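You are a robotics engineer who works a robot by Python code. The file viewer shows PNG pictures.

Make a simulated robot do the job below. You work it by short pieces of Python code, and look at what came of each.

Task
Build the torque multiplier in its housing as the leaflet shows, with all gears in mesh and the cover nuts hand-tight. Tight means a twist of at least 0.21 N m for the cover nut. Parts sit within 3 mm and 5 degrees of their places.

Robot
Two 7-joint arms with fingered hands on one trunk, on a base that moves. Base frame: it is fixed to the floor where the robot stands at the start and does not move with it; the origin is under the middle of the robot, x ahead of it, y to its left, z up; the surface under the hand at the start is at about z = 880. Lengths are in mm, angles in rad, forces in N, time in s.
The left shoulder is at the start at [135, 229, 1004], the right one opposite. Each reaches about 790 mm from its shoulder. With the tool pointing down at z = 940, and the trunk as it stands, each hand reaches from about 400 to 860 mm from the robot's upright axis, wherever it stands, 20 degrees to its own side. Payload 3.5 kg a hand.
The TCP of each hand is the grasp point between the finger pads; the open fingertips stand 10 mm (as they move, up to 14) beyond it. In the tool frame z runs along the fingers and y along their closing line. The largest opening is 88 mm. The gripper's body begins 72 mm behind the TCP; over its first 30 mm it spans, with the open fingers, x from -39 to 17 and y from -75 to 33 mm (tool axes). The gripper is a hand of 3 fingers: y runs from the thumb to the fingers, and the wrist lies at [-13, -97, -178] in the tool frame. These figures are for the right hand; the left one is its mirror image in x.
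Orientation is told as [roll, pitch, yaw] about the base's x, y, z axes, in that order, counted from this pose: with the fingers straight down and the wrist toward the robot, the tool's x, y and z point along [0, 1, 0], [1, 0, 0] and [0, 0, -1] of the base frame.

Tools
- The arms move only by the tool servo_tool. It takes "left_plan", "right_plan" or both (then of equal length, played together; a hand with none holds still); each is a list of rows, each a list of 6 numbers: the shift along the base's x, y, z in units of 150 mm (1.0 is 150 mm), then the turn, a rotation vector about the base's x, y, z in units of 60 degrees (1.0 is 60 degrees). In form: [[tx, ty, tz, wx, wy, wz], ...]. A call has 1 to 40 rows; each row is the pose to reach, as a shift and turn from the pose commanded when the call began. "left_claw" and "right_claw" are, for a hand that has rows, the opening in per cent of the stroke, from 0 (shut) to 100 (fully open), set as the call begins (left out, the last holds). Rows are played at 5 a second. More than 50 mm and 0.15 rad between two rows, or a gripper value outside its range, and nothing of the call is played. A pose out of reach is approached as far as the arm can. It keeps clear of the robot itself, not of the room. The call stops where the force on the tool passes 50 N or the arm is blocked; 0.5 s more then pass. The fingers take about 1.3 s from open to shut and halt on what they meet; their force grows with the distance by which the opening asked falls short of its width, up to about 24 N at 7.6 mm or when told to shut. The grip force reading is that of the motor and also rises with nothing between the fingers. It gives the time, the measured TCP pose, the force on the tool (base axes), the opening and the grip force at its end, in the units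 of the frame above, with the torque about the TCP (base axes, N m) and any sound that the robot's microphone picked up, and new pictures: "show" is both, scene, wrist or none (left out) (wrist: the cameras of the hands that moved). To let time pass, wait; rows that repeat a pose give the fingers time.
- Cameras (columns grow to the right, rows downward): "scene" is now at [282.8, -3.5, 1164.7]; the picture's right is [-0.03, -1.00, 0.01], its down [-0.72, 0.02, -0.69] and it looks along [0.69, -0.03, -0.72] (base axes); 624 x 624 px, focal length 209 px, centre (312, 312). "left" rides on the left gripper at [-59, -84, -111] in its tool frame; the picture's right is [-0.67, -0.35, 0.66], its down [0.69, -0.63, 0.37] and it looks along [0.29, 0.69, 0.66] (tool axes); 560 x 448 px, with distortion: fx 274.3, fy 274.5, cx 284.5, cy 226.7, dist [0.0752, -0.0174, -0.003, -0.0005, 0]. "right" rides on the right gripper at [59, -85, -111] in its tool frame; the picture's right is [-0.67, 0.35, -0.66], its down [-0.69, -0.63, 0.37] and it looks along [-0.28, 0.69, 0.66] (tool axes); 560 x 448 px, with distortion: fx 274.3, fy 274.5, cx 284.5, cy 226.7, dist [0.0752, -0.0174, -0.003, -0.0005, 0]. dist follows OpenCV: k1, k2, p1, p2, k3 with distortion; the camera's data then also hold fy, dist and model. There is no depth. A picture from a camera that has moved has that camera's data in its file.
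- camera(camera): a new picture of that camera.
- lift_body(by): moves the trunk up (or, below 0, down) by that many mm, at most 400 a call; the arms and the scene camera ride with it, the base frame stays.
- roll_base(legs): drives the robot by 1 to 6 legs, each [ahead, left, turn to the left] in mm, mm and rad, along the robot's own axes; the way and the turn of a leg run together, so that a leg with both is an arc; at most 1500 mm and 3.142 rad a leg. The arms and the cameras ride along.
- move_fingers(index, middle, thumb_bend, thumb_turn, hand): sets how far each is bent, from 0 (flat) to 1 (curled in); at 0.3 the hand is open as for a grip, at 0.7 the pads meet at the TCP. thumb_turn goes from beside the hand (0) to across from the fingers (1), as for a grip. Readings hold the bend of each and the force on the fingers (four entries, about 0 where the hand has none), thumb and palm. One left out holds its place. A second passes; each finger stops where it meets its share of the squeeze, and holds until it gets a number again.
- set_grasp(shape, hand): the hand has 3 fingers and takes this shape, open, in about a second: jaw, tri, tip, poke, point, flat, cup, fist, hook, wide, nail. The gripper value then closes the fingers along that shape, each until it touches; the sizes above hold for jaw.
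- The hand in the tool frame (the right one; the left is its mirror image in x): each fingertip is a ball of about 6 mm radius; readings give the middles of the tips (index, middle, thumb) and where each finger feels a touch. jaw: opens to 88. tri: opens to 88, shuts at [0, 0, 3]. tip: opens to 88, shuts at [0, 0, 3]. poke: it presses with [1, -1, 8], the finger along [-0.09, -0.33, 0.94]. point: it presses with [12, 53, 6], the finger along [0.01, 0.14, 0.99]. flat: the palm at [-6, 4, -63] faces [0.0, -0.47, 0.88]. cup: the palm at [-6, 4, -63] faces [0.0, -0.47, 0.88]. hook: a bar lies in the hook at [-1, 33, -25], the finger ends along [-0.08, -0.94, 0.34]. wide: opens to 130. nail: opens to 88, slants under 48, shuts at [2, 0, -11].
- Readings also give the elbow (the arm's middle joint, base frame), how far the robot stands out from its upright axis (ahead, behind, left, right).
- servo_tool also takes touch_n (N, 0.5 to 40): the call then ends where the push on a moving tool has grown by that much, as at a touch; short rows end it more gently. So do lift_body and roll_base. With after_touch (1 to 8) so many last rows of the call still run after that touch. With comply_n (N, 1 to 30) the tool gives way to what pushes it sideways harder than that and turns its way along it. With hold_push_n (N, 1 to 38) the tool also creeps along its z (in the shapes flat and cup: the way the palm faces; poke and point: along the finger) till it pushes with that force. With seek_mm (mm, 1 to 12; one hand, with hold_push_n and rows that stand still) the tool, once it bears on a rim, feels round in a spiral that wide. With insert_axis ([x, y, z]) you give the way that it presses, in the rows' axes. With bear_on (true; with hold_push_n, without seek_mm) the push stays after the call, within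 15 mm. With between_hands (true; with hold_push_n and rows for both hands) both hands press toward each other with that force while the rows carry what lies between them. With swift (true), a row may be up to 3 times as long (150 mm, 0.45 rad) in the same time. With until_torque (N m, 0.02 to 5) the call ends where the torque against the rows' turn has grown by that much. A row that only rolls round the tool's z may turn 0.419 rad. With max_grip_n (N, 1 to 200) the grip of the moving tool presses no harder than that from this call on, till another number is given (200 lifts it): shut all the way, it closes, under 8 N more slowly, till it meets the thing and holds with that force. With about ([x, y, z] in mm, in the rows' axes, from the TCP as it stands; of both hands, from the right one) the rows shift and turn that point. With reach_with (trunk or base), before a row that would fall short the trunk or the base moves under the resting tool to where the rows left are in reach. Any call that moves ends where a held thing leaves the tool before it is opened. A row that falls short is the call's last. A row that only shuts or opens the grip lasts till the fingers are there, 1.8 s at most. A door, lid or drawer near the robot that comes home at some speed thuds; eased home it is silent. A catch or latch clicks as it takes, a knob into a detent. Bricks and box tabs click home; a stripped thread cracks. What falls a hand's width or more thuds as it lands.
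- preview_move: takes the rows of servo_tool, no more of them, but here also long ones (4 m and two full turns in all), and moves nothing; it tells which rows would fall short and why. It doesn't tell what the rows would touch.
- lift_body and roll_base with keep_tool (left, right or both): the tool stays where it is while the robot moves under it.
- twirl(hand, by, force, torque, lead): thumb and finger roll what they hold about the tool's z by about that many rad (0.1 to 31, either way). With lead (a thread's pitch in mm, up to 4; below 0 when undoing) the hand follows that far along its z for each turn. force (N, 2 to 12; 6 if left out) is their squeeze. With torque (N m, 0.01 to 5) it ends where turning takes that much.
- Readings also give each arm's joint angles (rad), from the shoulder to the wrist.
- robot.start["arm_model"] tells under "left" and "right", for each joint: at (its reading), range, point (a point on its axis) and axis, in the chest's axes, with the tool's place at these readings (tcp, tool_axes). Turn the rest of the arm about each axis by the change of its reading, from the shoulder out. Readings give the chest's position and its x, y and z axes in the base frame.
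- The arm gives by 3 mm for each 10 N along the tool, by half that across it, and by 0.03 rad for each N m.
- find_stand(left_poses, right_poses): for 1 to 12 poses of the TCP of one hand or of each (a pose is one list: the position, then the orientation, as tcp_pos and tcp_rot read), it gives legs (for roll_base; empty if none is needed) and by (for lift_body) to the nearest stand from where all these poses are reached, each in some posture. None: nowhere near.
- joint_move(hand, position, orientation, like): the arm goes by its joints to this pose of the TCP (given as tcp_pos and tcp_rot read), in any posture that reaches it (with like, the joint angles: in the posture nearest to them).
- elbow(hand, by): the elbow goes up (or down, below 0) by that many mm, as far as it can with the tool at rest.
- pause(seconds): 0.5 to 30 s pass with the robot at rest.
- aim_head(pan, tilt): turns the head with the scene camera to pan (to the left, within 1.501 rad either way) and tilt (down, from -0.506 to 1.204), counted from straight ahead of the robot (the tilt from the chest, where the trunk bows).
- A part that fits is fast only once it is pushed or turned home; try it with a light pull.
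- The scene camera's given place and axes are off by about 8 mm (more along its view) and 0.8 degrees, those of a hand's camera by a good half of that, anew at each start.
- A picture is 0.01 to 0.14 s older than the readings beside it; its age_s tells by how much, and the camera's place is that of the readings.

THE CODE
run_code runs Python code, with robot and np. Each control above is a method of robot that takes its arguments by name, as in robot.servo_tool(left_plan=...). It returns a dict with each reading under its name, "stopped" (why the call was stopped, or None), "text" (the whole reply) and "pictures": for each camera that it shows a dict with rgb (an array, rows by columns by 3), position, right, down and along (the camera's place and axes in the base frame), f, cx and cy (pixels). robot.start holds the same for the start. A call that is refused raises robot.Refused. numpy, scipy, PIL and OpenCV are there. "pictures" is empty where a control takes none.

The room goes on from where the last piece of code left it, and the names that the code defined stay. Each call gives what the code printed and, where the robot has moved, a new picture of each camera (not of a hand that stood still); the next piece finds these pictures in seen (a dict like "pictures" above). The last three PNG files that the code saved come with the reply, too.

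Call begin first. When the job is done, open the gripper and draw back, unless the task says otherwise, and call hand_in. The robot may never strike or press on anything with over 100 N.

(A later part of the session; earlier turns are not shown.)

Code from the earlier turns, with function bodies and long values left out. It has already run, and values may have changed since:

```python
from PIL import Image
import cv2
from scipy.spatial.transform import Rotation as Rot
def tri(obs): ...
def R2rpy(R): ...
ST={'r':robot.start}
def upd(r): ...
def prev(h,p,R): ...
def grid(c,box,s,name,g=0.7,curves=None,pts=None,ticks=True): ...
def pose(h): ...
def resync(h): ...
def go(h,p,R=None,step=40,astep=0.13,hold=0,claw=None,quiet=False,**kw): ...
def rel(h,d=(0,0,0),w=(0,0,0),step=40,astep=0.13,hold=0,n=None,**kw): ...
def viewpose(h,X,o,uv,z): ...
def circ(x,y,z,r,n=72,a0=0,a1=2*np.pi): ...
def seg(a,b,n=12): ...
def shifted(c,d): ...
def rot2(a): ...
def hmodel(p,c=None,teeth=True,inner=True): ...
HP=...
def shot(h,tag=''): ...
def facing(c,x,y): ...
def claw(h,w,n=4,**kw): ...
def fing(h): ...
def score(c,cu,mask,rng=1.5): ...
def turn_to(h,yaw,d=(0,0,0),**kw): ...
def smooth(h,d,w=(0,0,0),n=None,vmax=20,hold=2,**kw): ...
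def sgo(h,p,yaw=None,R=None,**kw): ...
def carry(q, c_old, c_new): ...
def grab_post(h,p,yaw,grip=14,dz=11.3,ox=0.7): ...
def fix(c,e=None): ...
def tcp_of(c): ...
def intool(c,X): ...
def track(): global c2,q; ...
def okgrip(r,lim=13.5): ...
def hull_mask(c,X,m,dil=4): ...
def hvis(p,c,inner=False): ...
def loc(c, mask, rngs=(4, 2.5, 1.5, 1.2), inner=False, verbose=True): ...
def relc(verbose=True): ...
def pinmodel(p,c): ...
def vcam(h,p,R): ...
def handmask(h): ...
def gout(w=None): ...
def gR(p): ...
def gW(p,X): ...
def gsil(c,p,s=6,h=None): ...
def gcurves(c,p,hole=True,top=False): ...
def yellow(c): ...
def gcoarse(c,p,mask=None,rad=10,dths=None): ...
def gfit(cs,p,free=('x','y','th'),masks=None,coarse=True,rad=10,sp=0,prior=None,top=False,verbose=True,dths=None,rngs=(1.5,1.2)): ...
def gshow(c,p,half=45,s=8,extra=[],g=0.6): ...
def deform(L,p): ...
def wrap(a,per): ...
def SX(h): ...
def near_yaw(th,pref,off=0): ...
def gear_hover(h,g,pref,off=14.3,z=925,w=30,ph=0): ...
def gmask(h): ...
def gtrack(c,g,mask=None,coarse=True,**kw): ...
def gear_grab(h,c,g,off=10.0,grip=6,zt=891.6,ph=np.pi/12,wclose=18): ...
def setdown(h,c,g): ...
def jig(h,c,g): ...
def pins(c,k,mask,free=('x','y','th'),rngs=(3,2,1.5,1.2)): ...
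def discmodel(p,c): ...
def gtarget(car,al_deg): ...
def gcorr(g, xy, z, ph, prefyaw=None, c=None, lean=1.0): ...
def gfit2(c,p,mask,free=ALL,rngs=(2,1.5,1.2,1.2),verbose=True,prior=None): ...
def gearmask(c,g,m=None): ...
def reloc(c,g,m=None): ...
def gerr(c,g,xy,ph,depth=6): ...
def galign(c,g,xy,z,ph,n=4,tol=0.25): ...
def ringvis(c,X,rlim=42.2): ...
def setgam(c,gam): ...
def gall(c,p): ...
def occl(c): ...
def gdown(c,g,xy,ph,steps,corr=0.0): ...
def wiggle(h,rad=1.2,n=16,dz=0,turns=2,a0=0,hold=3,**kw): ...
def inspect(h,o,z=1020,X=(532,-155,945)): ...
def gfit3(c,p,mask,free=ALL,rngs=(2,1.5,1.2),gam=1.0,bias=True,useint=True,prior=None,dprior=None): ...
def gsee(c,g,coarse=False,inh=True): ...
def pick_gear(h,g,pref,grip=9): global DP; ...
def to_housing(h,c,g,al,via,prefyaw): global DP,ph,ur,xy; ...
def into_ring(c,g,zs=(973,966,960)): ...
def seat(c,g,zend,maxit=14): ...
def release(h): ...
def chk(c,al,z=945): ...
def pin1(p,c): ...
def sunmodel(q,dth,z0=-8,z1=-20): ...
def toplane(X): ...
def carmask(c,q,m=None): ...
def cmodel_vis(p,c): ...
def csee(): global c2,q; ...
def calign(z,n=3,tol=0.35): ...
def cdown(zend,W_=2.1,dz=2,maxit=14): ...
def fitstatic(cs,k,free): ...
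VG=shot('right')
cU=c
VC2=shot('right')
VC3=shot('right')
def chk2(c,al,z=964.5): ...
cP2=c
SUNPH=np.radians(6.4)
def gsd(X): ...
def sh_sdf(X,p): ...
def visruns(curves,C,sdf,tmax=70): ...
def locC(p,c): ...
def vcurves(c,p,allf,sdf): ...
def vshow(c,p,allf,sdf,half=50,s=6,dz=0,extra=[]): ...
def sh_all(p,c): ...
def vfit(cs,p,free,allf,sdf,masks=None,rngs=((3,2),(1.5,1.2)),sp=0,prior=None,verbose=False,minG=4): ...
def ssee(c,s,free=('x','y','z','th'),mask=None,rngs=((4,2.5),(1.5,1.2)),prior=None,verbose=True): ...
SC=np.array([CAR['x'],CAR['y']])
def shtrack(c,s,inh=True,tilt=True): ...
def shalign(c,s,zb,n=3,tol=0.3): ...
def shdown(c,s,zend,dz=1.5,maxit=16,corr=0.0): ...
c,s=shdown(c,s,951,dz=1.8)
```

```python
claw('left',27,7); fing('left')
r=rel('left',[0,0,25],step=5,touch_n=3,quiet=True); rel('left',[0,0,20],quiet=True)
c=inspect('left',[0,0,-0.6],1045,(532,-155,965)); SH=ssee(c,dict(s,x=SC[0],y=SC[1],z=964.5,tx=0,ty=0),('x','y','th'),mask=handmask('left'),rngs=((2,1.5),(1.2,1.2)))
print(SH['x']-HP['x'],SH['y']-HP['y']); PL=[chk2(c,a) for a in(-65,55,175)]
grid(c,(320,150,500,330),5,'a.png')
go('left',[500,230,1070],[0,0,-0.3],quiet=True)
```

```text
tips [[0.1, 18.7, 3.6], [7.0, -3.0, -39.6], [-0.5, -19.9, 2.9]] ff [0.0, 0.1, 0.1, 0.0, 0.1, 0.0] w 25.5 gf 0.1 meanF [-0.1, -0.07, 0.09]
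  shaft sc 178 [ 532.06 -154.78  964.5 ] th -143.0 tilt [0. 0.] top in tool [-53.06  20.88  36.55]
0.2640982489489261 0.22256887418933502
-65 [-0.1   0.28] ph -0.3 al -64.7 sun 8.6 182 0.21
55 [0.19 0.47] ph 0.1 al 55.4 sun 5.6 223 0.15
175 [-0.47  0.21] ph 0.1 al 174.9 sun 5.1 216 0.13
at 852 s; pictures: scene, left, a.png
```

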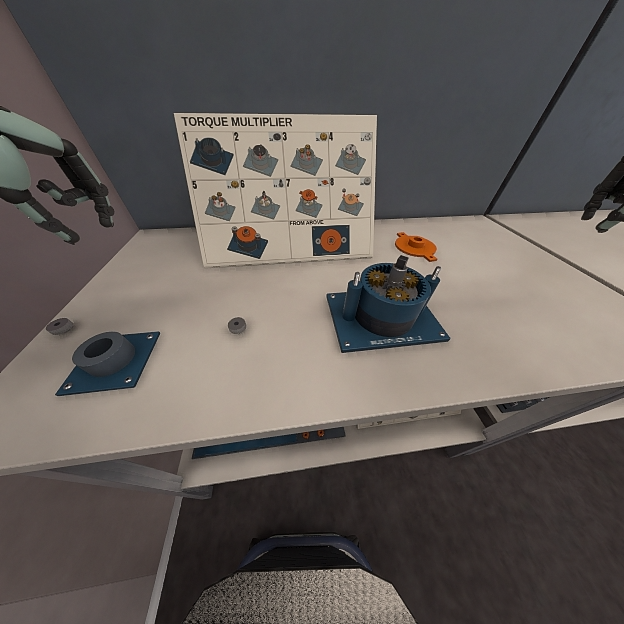

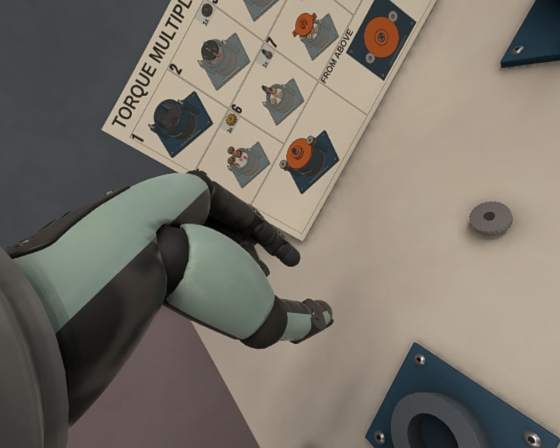

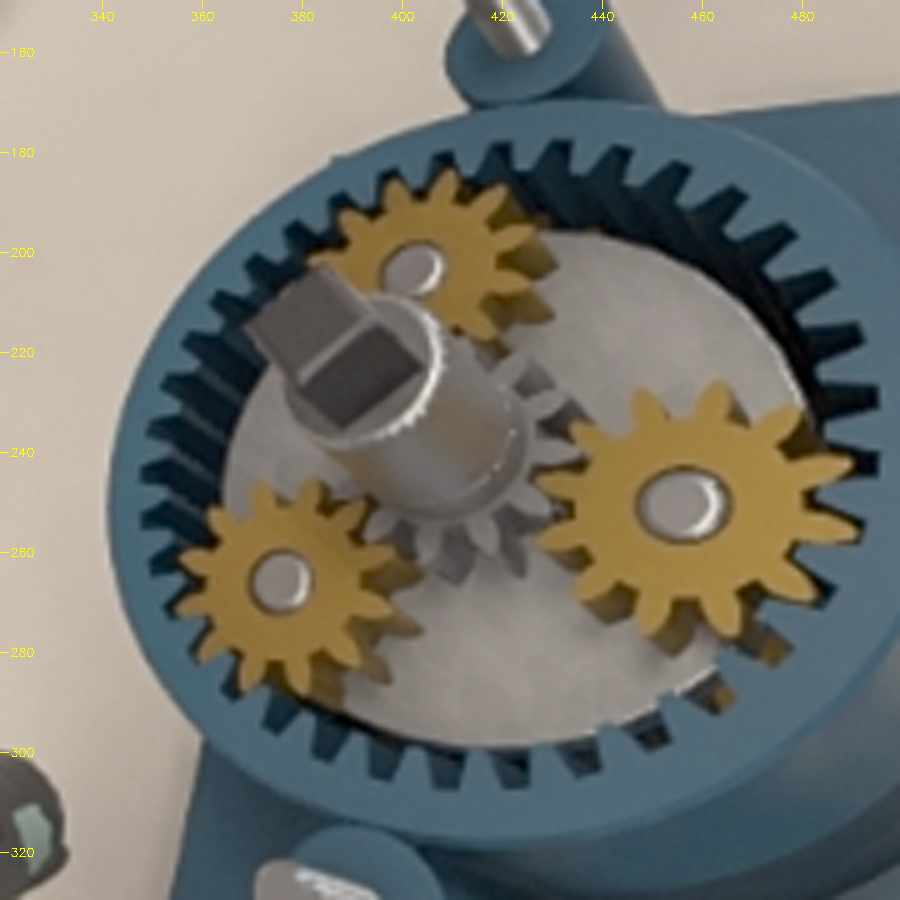

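```python
go('left',[470,300,1070],[0,0,-0.2],quiet=True); go('right',[560,-420,1050],[0,0,-0.5],quiet=True)
r=upd(robot.roll_base(legs=[[85,0,0]])); resync('left'); resync('right'); print(r['robot x, y, heading'],pose('right')[0])
X,e=tri([(VC2,91,108),(VC3,61,127),(VG,165,127)]); print(X,e)
VV=[]
for yw,z in ((-0.2,975),(-0.8,975),(-1.3,960)):
    p_,R_=viewpose('right',(X[0],X[1],890),[0,0,yw],(140,230),z); t=prev('right',p_,R_).split('\n')[0][:200]; print(p_,t)
    if t.startswith('every'):
        go('right',p_,R_,hold=2,quiet=True); VV.append(shot('right'))
Image.fromarray(np.hstack([grid(c,(0,80,280,380),2,None,0.6) for c in VV])).save('a.png')
```

```text
[69.8, -0.4, 0.003] [ 642.8 -421.  1050.8]
[ 800.89 -316.99  902.68] [array([-0.57,  0.08]), array([ 0.25, -0.14]), array([0.2 , 0.05])]
[ 771.18 -380.74  975.  ] every row is in reach
[ 740.37 -352.83  975.  ] every row is in reach
[ 733.41 -326.52  960.  ] every row is in reach
at 861 s; pictures: scene, right, left, a.png
```

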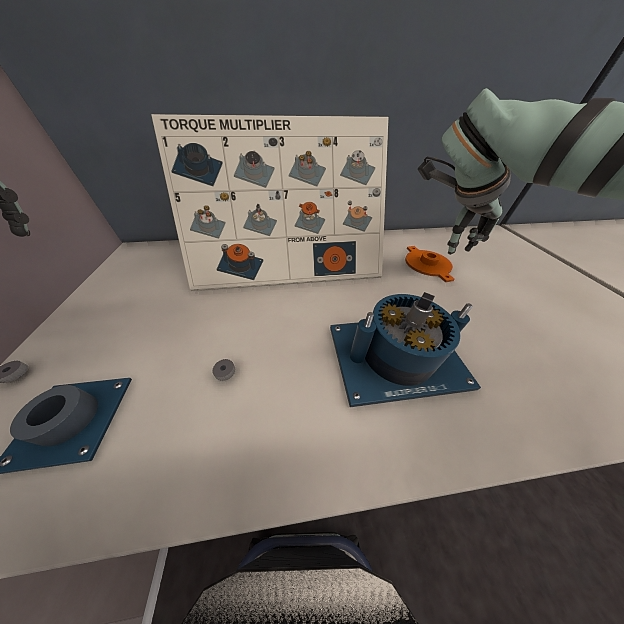

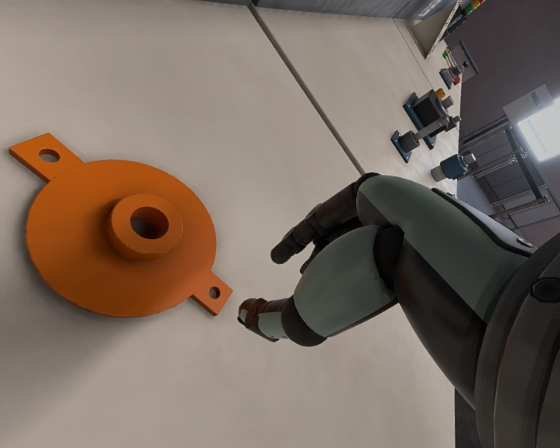

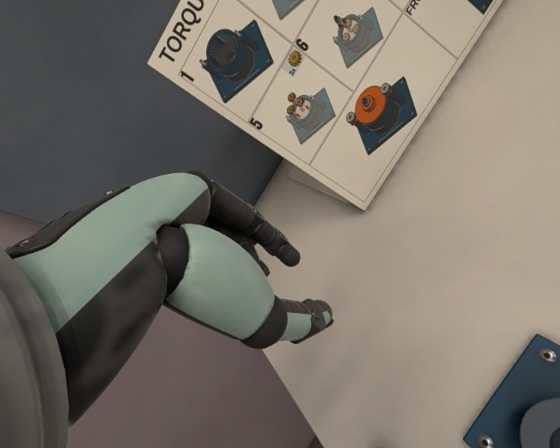

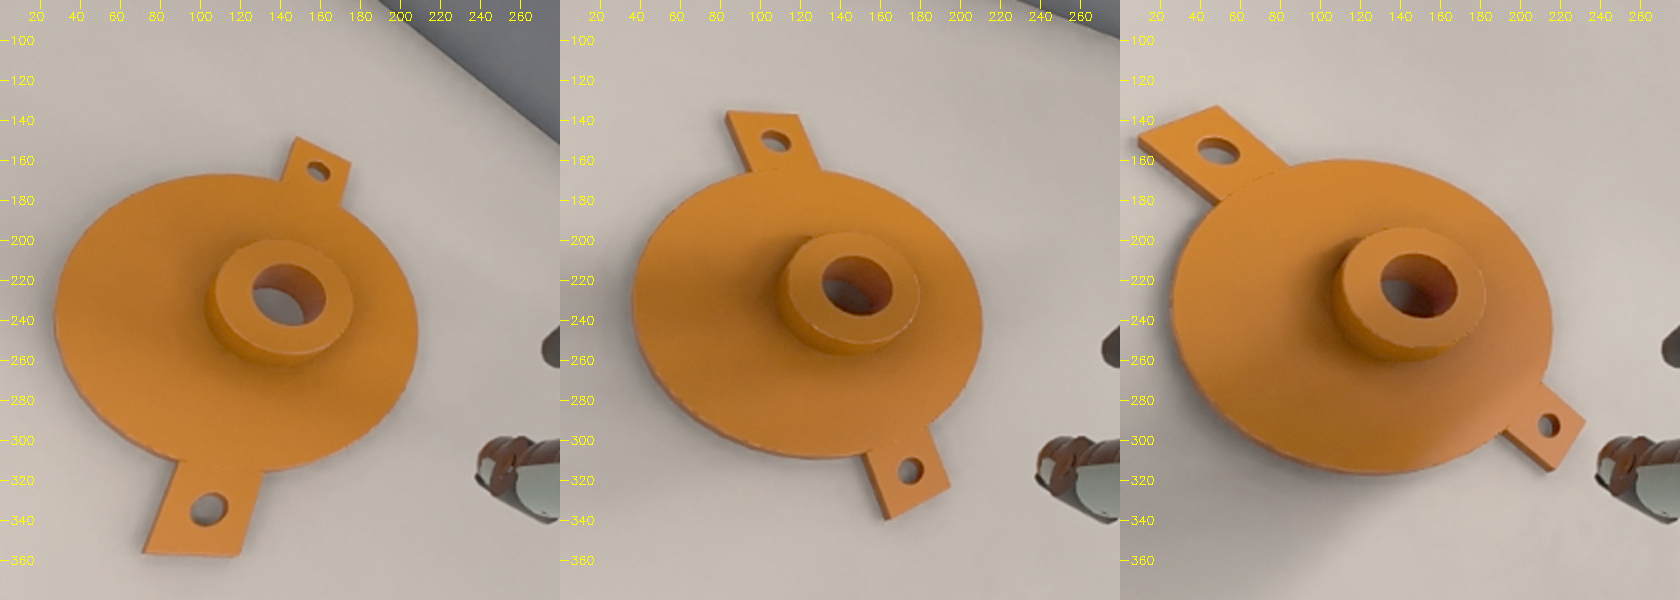

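```python
A,e=tri([(VV[0],159,165),(VV[1],107.5,150.3),(VV[2],49,155)]); B,e2=tri([(VV[0],104,334),(VV[1],175,314.5),(VV[2],214,292)]); print(A,B,np.linalg.norm(A-B))
def cv_sdf(X,p):
    z=X[...,2]; r=np.hypot(X[...,0],X[...,1]); x=abs(X[...,0]); y=abs(X[...,1])
    a=np.maximum.reduce([np.minimum(r-p['Rc'],np.maximum(x-p['Le'],y-p['we'])),z-p['t'],-z,p['rh']-np.hypot(x-p['dh'],y)])
    b=np.maximum.reduce([r-p['Rb'],z-p['hb'],-z]); return np.maximum(np.minimum(a,b),p['rb']-r)
def cv_all(p,c):
    C=locC(p,c); lc={'position':C}; a=facing(lc,0,0); t=p['t']; out=[]; Z=np.zeros((2,3))+[0,0,2]+[30,0,0]
    # disc outline: top edge where far, bottom edge where near
    for k in range(24):
        m=(k+0.5)*np.pi/12
        if k in(0,11,12,23): continue
        n=np.array([np.cos(m),np.sin(m),0]); near=(C-54.5*n)@n>0
        out.append(circ(0,0,0 if near else t,p['Rc'],4,m-0.105,m+0.105))
    out+=[circ(0,0,p['hb'],p['Rb'],48),circ(0,0,p['hb'],p['rb'],36),circ(0,0,t,p['Rb'],16,a-1.1,a+1.1)]
    for sx in(1,-1):
        out.append(circ(sx*p['dh'],0,t,p['rh'],20))
        out.append(seg([sx*p['Le'],-9,0],[sx*p['Le'],9,0],12)+[0,0,0 if sx*C[0]>77 else t])
        for sy in(1,-1): out.append(seg([sx*57,sy*p['we'],0],[sx*75,sy*p['we'],0],12)+[0,0,0 if sy*C[1]>11 else t])
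    return out
CV0=dict(x=(A[0]+B[0])/2,y=(A[1]+B[1])/2,z=880.,th=np.arctan2(*(A-B)[1::-1]),tx=0,ty=0,t=5.,Rc=54.5,Rb=21.,hb=21.,rb=11.3,we=11.,Le=77.,dh=66.,rh=4.8)
CV,D=vfit(VV,CV0,['x','y','th','t','Rc','Rb','hb','rb','we','Le','dh','rh'],cv_all,cv_sdf,sp=0.8,rngs=((5,4,2.5,2),(3,2,1.5,1.2)),verbose=True); print(np.degrees(CV['th']))
Image.fromarray(np.hstack([vshow(shifted(c,D[i]),CV,cv_all,cv_sdf,dz=5,s=3,half=120) for i,c in enumerate(VV[:2])])).save('a.png')
```

```text
[ 864.37 -301.25  886.73] [ 736.8  -334.81  886.05] 131.91005118198967
{'x': 800.55, 'y': -318.071, 'th': 0.256, 't': 6.408, 'Rc': 54.808, 'Rb': 20.978, 'hb': 22.611, 'rb': 11.239, 'we': 11.277, 'Le': 77.958, 'dh': 66.081, 'rh': 4.568} med 0.135 n [321, 319, 321]
[[0.22, -0.07, -0.7], [-0.08, 0.07, 0.14], [-0.12, -0.0, 0.23]]
{'x': 800.552, 'y': -318.067, 'th': 0.256, 't': 6.42, 'Rc': 54.809, 'Rb': 20.97, 'hb': 22.621, 'rb': 11.24, 'we': 11.277, 'Le': 77.954, 'dh': 66.08, 'rh': 4.567} med 0.135 n [320, 319, 315]
[[0.21, -0.06, -0.68], [-0.08, 0.08, 0.15], [-0.12, -0.02, 0.22]]
14.640376116823495
at 861 s; pictures: a.png
```

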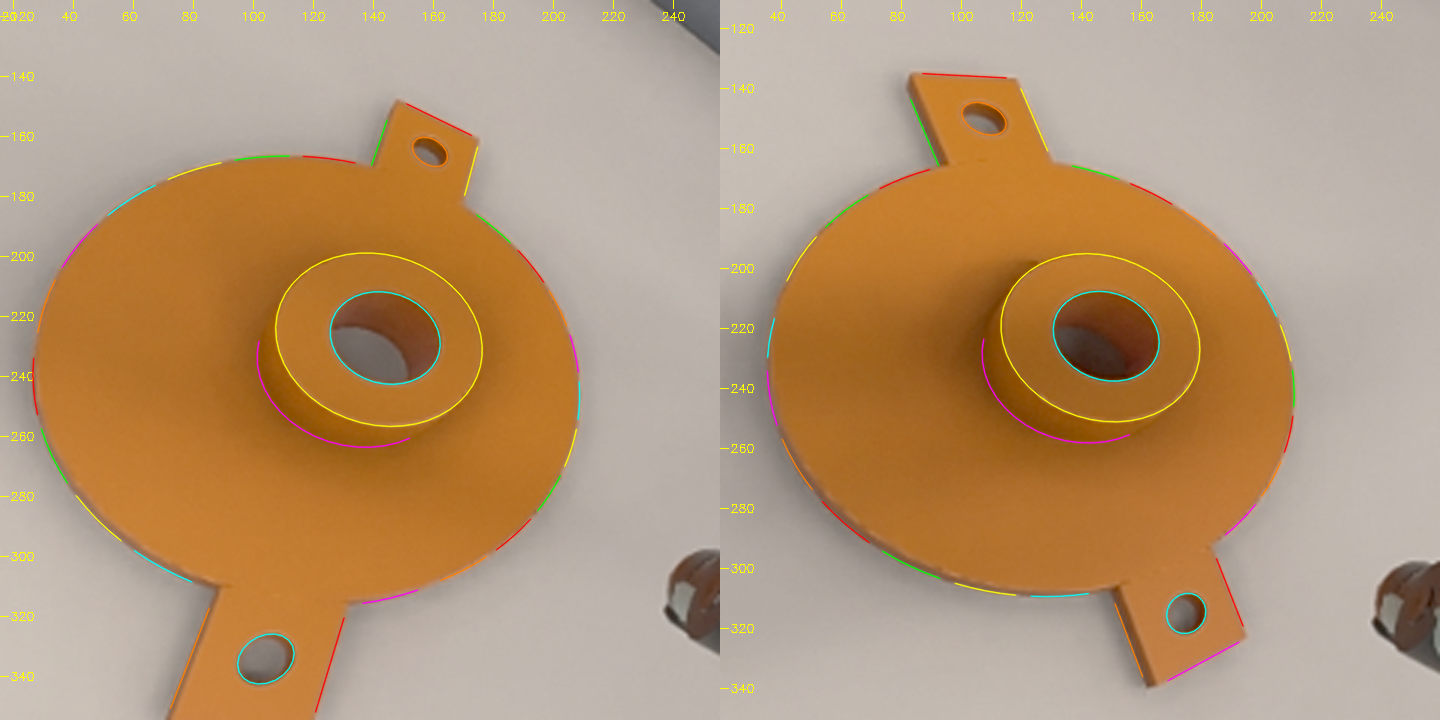

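```python
CVT=HP['psi']+np.pi/2; print(np.degrees(CVT-CV['th']))
for yw in (-1.0,-1.2,-1.4):
    print(yw,[prev('right',[800.5,-318,z],[0,0,yw]).split('\n')[0][:120] for z in(897,960)], [prev('right',[532,-155,z],[0,0,yw+CVT-CV['th']]).split('\n')[0][:120] for z in(984,1045)])
```

```text
81.8329853555471
-1.0 ['every row is in reach', 'every row is in reach'] ['every row is in reach', 'every row is in reach']
-1.2 ['every row is in reach', 'every row is in reach'] ['every row is in reach', 'every row is in reach']
-1.4 ['every row is in reach', 'every row is in reach'] ['every row is in reach', 'every row is in reach']
at 861 s; pictures: scene
```

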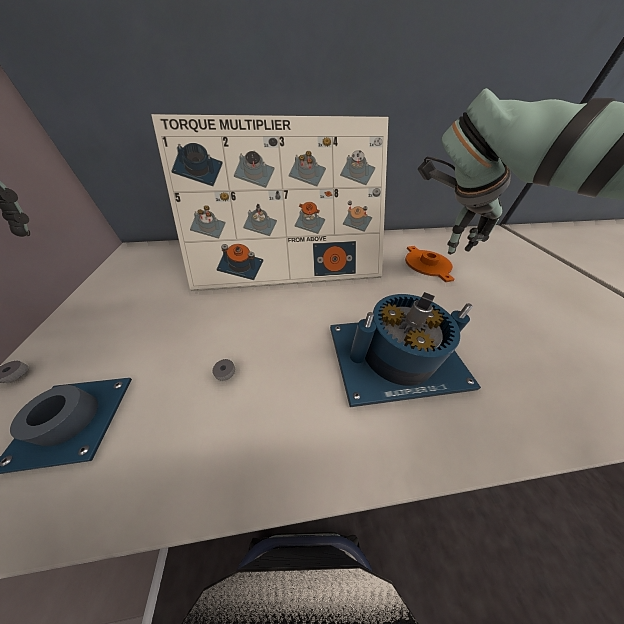

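```python
cs_=seen['scene']
print(tri([(cs_,382,275),(cP2,278,211),(cU,310,180)]), tri([(cs_,388,117),(cP2,490,61),(cU,92,45)]))
for yw in (0.3,0.1,-0.1):
    print(yw,[prev('right',[800.5,-318,z],[0,0,yw]).split('\n')[0][:150] for z in(897,960)], [prev('right',[532,-155,z],[0,0,yw+CVT-CV['th']-np.pi]).split('\n')[0][:150] for z in(984,1045)])
```

```text
(array([ 741.44, -182.53,  887.65]), [array([0.39, 0.84]), array([0.21, 0.38]), array([-1.76,  0.16])]) (array([ 899.06, -168.84, 1146.89]), [array([-0.45,  1.01]), array([-0.58,  0.21]), array([-1.67, -1.92])])
0.3 ['right hand would fall short: row 12, 13 (row 12: joint 7 at its end (1 is at the shoulder); short by 6.0 mm and 0.105 rad; another posture of the arm ', 'right hand would fall short: row 12, 13 (row 12: joint 7 at its end (1 is at the shoulder); short by 7.0 mm and 0.157 rad; another posture of the arm '] ['every row is in reach', 'every row is in reach']
0.1 ['every row is in reach', 'right hand would fall short: row 11 (row 11: joint 7 at its end (1 is at the shoulder); short by 5.0 mm and 0.105 rad; another posture of the arm reac'] ['every row is in reach', 'every row is in reach']
-0.1 ['every row is in reach', 'every row is in reach'] ['every row is in reach', 'every row is in reach']
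at 861 s; pictures: scene
```

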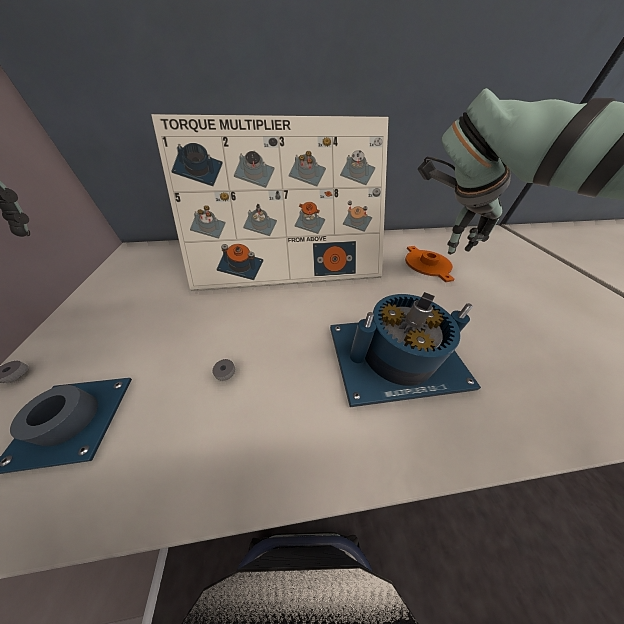

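```python
go('right',[735,-345,985],[0,0,-0.08],quiet=True)
upd(robot.set_grasp(shape='jaw',hand='right')); claw('right',60,5,max_grip_n=12); fing('right')
go('right',[800.5,-317,950],[0,0,-0.08],hold=1,quiet=True); rel('right',[0,0,-28],step=8,hold=2,quiet=True,touch_n=4)
def jawmask(h,closed=False):
    m=np.full((448,560),255,np.uint8)
    poly=np.array([(0,240),(120,180),(200,160),(300,195),(315,255),(300,270),(300,305),(365,335),(365,385),(330,395),(250,360),(170,320),(100,448),(0,448)])
    if h=='right': poly=np.c_[569-poly[:,0]+2,poly[:,1]-4]; poly[poly[:,1]>440,1]=448
    cv2.fillPoly(m,[poly.astype(np.int32)],0); return m
def orange(c,dil=3):
    f=c['rgb'].astype(float); m=((f[...,0]>1.55*f[...,1])&(f[...,1]>2.2*f[...,2])&(f[...,0]>50)).astype(np.uint8)*255
    return cv2.dilate(m,np.ones((2*dil+1,2*dil+1),np.uint8))
def cvfit(c,v,free=('x','y','z','th'),mask=None,rngs=((4,2.5),(1.5,1.2)),prior=None):
    k,_=vfit([c],v,free,cv_all,cv_sdf,masks=[jawmask(c['hand']) if mask is None else mask],rngs=rngs,prior=prior)
    print('  cover sc',round(k['sc']),np.round([k['x'],k['y'],k['z']],2),'th',round(np.degrees(k['th']),1),'tilt',np.degrees([k['tx'],k['ty']]).round(1),'top in tool',intool(c,gW(k,np.array([[0,0,k['hb']]]))[0]).round(2))
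    return k
c=shot('right'); v=cvfit(c,CV)
im=grid(c,(80,140,400,448),3,None,0.6,vcurves(c,v,cv_all,cv_sdf)); mm=cv2.resize(jawmask('right')[140:448,80:400],None,fx=3,fy=3); im[mm==0]=im[mm==0]*0.7+[0,0,40]; Image.fromarray(im).save('a.png')
```

```text
tips [[4.5, 36.4, 4.2], [-9.2, 36.0, 3.2], [0.0, -35.8, 2.6]] ff [0.1, 0.0, 0.1, 0.0, 0.0, 0.0] w 62.6 gf 0.1 meanF [-0.12, 0.01, 0.05]
  cover sc 195 [ 799.96 -318.02  879.84] th 14.7 tilt [0. 0.] top in tool [-0.69  2.23 19.28]
at 870 s; pictures: scene, right, a.png
```

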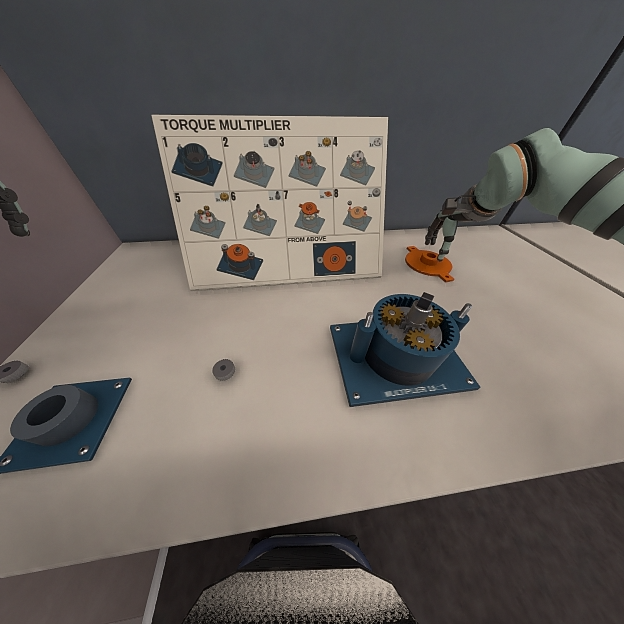

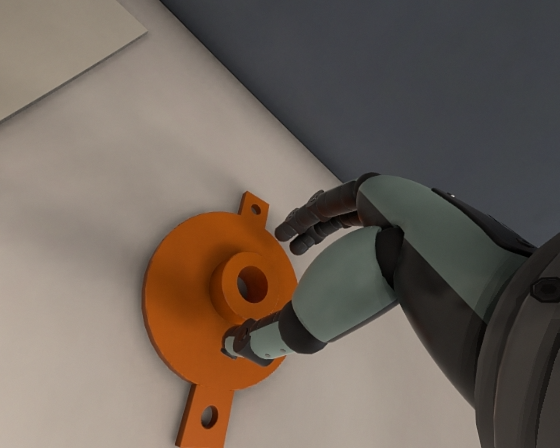

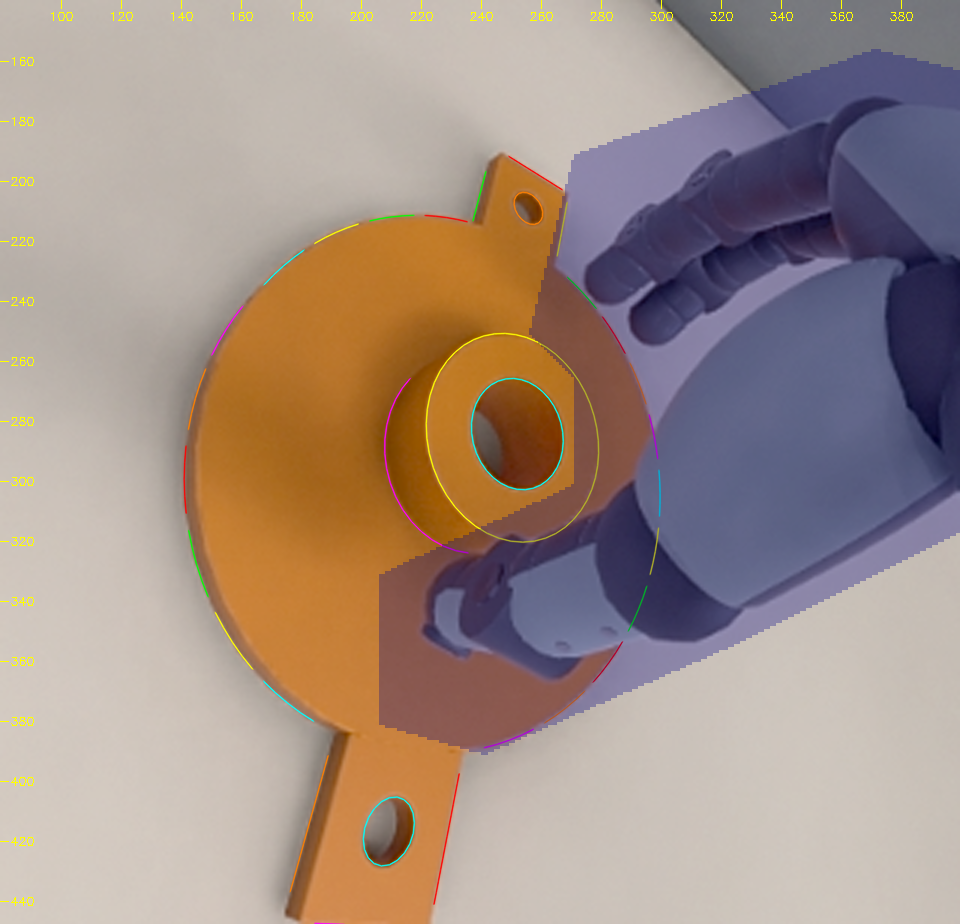

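```python
def topd(c,v,t): return c['R']@(intool(c,gW(v,np.array([[0,0,v['hb']]]))[0])-np.array(t))
d=topd(c,v,[-1.2,0,-3.7]); rel('right',[d[0],d[1],0],hold=1,quiet=True); rel('right',[0,0,d[2]+1.5],step=6,hold=2,touch_n=3,quiet=True)
c=shot('right'); v=cvfit(c,v); rel('right',topd(c,v,[-1.2,0,-3.7]),hold=2,touch_n=3,quiet=True); c=shot('right'); v=cvfit(c,v); fing('right')
claw('right',0,10,max_grip_n=12); upd(robot.pause(seconds=1)); fing('right'); c=shot('right'); v=cvfit(c,v,('x','y','z','th','tx','ty'))
smooth('right',[0,0,8],vmax=3,hold=4,quiet=True); fing('right'); c3=shot('right'); v=cvfit(c3,carry(v,c,c3),('x','y','z','th','tx','ty')); c=c3
im=grid(c,(80,140,400,448),3,None,0.6,vcurves(c,v,cv_all,cv_sdf)); Image.fromarray(im).save('a.png')
```

```text
cover sc 152 [ 800.51 -318.34  880.93] th 14.5 tilt [0. 0.] top in tool [-1.26  0.15 -2.51]
  cover sc 147 [ 800.13 -317.61  879.65] th 14.6 tilt [0. 0.] top in tool [-1.55 -0.21 -3.17]
  tips [[4.5, 36.4, 4.2], [-9.2, 36.0, 3.2], [0.0, -35.8, 2.6]] ff [0.0, 0.0, 0.0, 0.1, 0.0, 0.1] w 62.7 gf 0.0 meanF [0.09, 0.46, -0.13]
  tips [[5.1, 22.1, 2.6], [-9.9, 22.6, 3.5], [0.4, -27.1, 1.8]] ff [6.1, 2.6, 0.0, 0.0, 8.5, 0.1] w 34.8 gf 8.7 meanF [0.2, -0.13, -0.17]
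  cover sc 143 [ 798.48 -317.58  879.66] th 15.0 tilt [ 0.1 -0.1] top in tool [-1.61 -1.99 -3.48]
  tips [[5.2, 20.9, 3.2], [-9.5, 21.6, 2.9], [0.3, -26.4, 1.0]] ff [8.5, 4.1, 0.0, 0.0, 12.1, 0.1] w 33.4 gf 12.0 meanF [-0.02, 0.19, -2.25]
  cover sc 122 [ 798.99 -317.66  888.  ] th 15.7 tilt [0.6 0.3] top in tool [-2.16 -2.02 -3.26]
at 878 s; pictures: scene, right, a.png
```

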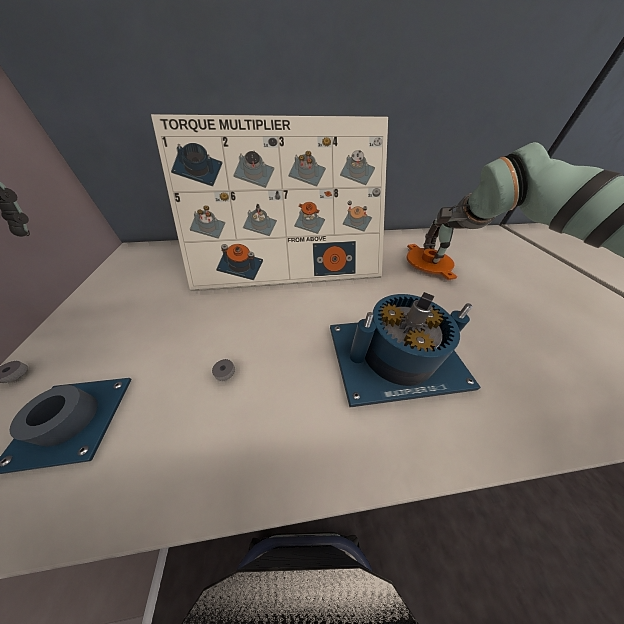

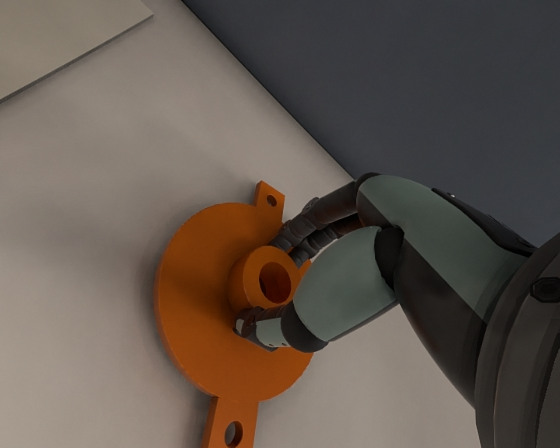

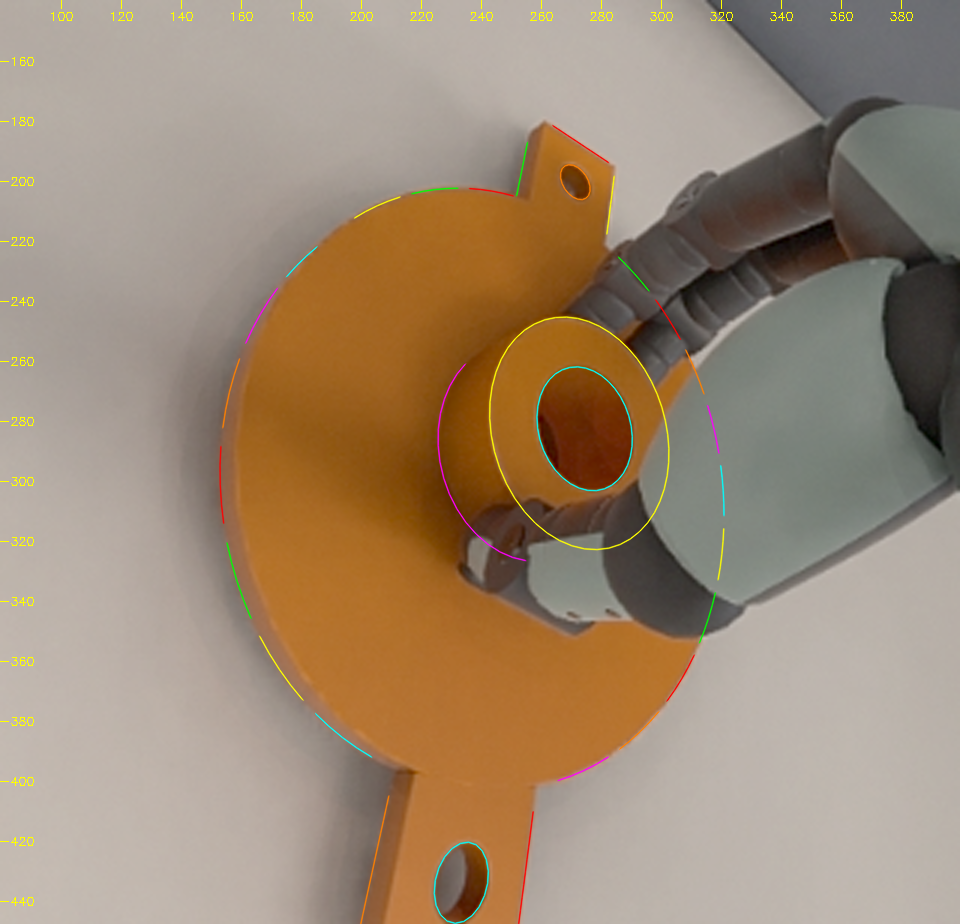

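```python
JM=np.full((448,560),255,np.uint8); cv2.fillPoly(JM,[np.array([(560,235),(450,178),(370,165),(310,192),(284,218),(263,242),(285,249),(298,268),(298,285),(288,303),(255,302),(235,307),(227,330),(240,346),(272,357),(320,358),(395,305),(470,448),(560,448)],np.int32)],0)
CC2=np.array([HP['x']+0.2,HP['y']+0.15])
def cvmask(c,k,m):
    m=hull_mask(c,gW(k,np.vstack([circ(0,0,0,55),circ(0,0,6,55),circ(0,0,23,21)])),m,3)
    return hull_mask(c,gW(k,np.array([[x,y,z] for x in(-78,78) for y in(-11.5,11.5) for z in(0,6.4)])),m,3)
def cvtrack(c,v,inh=True):
    h=c['hand']; c3=shot(h); k=carry(v,c,c3)
    k,_=vfit([c3],k,('x','y','z','th','tx','ty'),cv_all,cv_sdf,masks=[JM],rngs=((4,2.5),(1.5,1.2)))
    if inh:
        cl=loc(c3,cvmask(c3,k,JM),verbose=False); sh=cl['p']-c3['p']; k=carry(k,c3,cl); c3=cl
    else: sh=np.zeros(3)
    r=ST['r']; ff=r[h+'_finger forces']
    print('  sc',round(k['sc']),'err',(np.array([k['x'],k['y']])-CC2).round(2),'zb',round(k['z'],2),'ph',round(np.degrees(wrap(k['th']-CVT,np.pi)),1),'tilt',np.degrees([k['tx'],k['ty']]).round(1),'top',intool(c3,gW(k,np.array([[0,0,k['hb']]]))[0]).round(1),'locsh',sh.round(1),'F',r.get(h+'_mean force'),'ff',ff[0],ff[1],ff[4])
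    return c3,k
smooth('right',[-10,-5,30],vmax=10,quiet=True); sgo('right',[660,-350,1050],-0.5,vmax=22,quiet=True); c,v=cvtrack(c,v,False)
yaw=R2rpy(c['R'])[2]+(CVT-np.pi-v['th']); print(yaw,[prev('right',[532,-155,z],[0,0,yaw]).split('\n')[0][:150] for z in(984,1050)])
sgo('right',[620,-300,1050],yaw,vmax=18,quiet=True); c,v=cvtrack(c,v,False)
sgo('right',np.r_[CC2-(np.array([v['x'],v['y']])-c['p'][:2]),1048],yaw,vmax=15,hold=3,quiet=True); c,v=cvtrack(c,v)
im=grid(c,(60,130,400,448),3,None,0.6,vcurves(c,v,cv_all,cv_sdf)+hmodel(HP,c,True,False)); Image.fromarray(im).save('a.png'); print(ST['r']['right_joint angles'])
```

```text
sc 201 err [ 125.49 -195.95] zb 1031.15 ph 75.2 tilt [ 1.  -0.9] top [-2.1 -2.2 -3. ] locsh [0. 0. 0.] F [0.19, -0.19, -2.47] ff 8.3 4.0 11.8
-1.8133101047455877 ['every row is in reach', 'every row is in reach']
  sc 197 err [  86.09 -142.15] zb 1029.8 ph -0.2 tilt [-0.3 -0.7] top [-2.1 -2.2 -3.1] locsh [0. 0. 0.] F [-0.17, -0.08, -2.51] ff 8.3 4.0 11.7
  sc 195 err [-0.82  0.88] zb 1027.91 ph 0.2 tilt [-0.1 -1.1] top [-2.1 -2.3 -3.1] locsh [-0.5 -1.  -0.7] F [-0.06, 0.05, -2.4] ff 8.1 4.1 11.6
[2.866, 0.908, -2.002, 1.686, -2.098, 2.794, -1.545]
at 891 s; pictures: scene, right, a.png
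```

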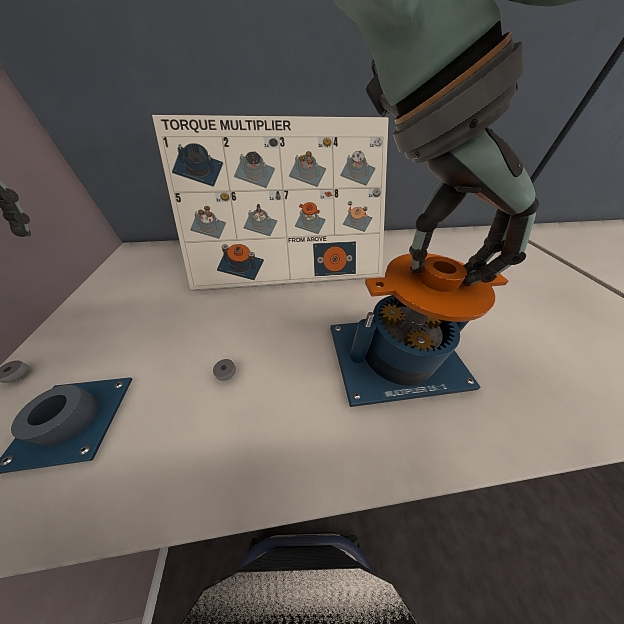

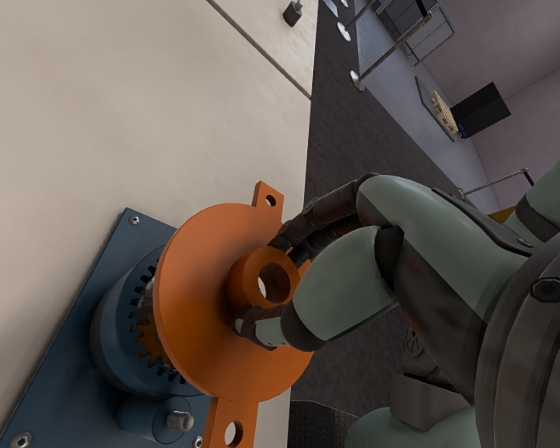

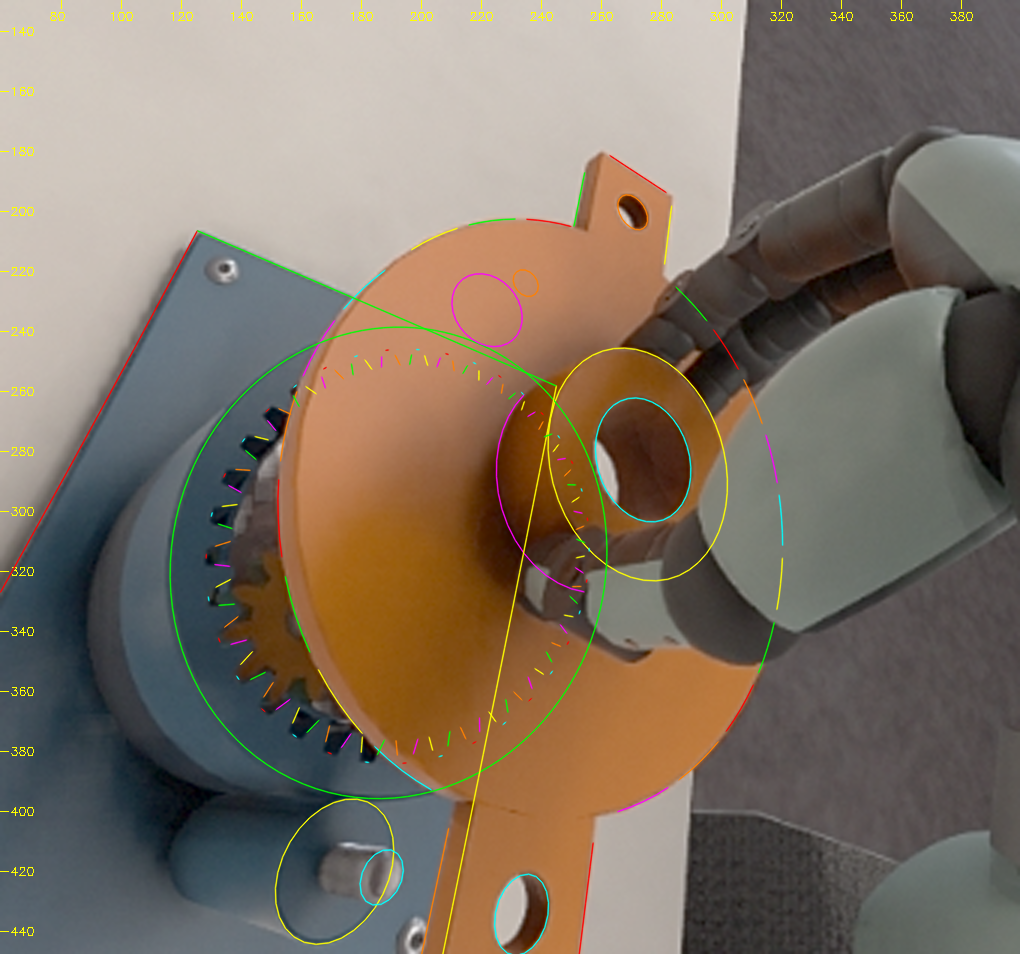

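```python
def cvalign(c,v,zb,n=3,tol=0.35,inh=True):
    for i in range(n):
        Rt=rot2(v['th']+wrap(CVT-v['th'],np.pi)); dR=Rt@gR(v).T; w=Rot.from_matrix(dR).as_rotvec()
        if np.linalg.norm(w)<np.radians(0.45): w=w*0; dR=np.eye(3)
        X=np.array([v['x'],v['y'],v['z']]); d=np.r_[CC2,zb]+dR@(c['p']-X)-c['p']
        r=rel(c['hand'],d,w,step=3,hold=3,touch_n=3,quiet=True); c,v=cvtrack(c,v,inh)
        if r['stopped'] or (np.hypot(v['x']-CC2[0],v['y']-CC2[1])<tol and np.hypot(v['tx'],v['ty'])<np.radians(0.6) and abs(wrap(CVT-v['th'],np.pi))<np.radians(0.45)): break
    return c,v
c,v=cvalign(c,v,1013)
c,v=cvalign(c,v,999,n=2)
im=grid(c,(60,130,400,448),3,None,0.6,vcurves(c,v,cv_all,cv_sdf)+hmodel(HP,c,True,False)); Image.fromarray(im).save('a.png'); print(ST['r']['right_joint angles'])
```

```text
sc 196 err [0.42 0.66] zb 1012.93 ph 0.1 tilt [-0.2 -0.1] top [-2.1 -2.3 -3.1] locsh [-0.3  0.9 -0.9] F [0.29, 0.29, -2.6] ff 8.2 4.1 11.5
  sc 194 err [-0.09 -0.55] zb 1011.5 ph 0.5 tilt [-0.5 -1. ] top [-2.1 -2.2 -2.9] locsh [-0.1  0.1 -0.8] F [-0.27, 0.39, -2.34] ff 8.5 3.9 11.6
  sc 192 err [0.66 0.12] zb 1014.19 ph -0.2 tilt [ 0.3 -0. ] top [-2.  -2.2 -2.8] locsh [0.1 0.5 0.1] F [-0.25, -0.34, -2.0] ff 8.6 4.0 11.6
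  sc 198 err [ 0.06 -0.1 ] zb 999.2 ph -0.2 tilt [ 0.3 -0.1] top [-2.  -2.2 -2.9] locsh [-0.1 -0.  -0.4] F [0.67, 0.36, -1.85] ff 8.6 4.0 11.7
[2.779, 0.927, -1.957, 1.728, -2.042, 2.717, -1.424]
at 897 s; pictures: scene, right, a.png
```

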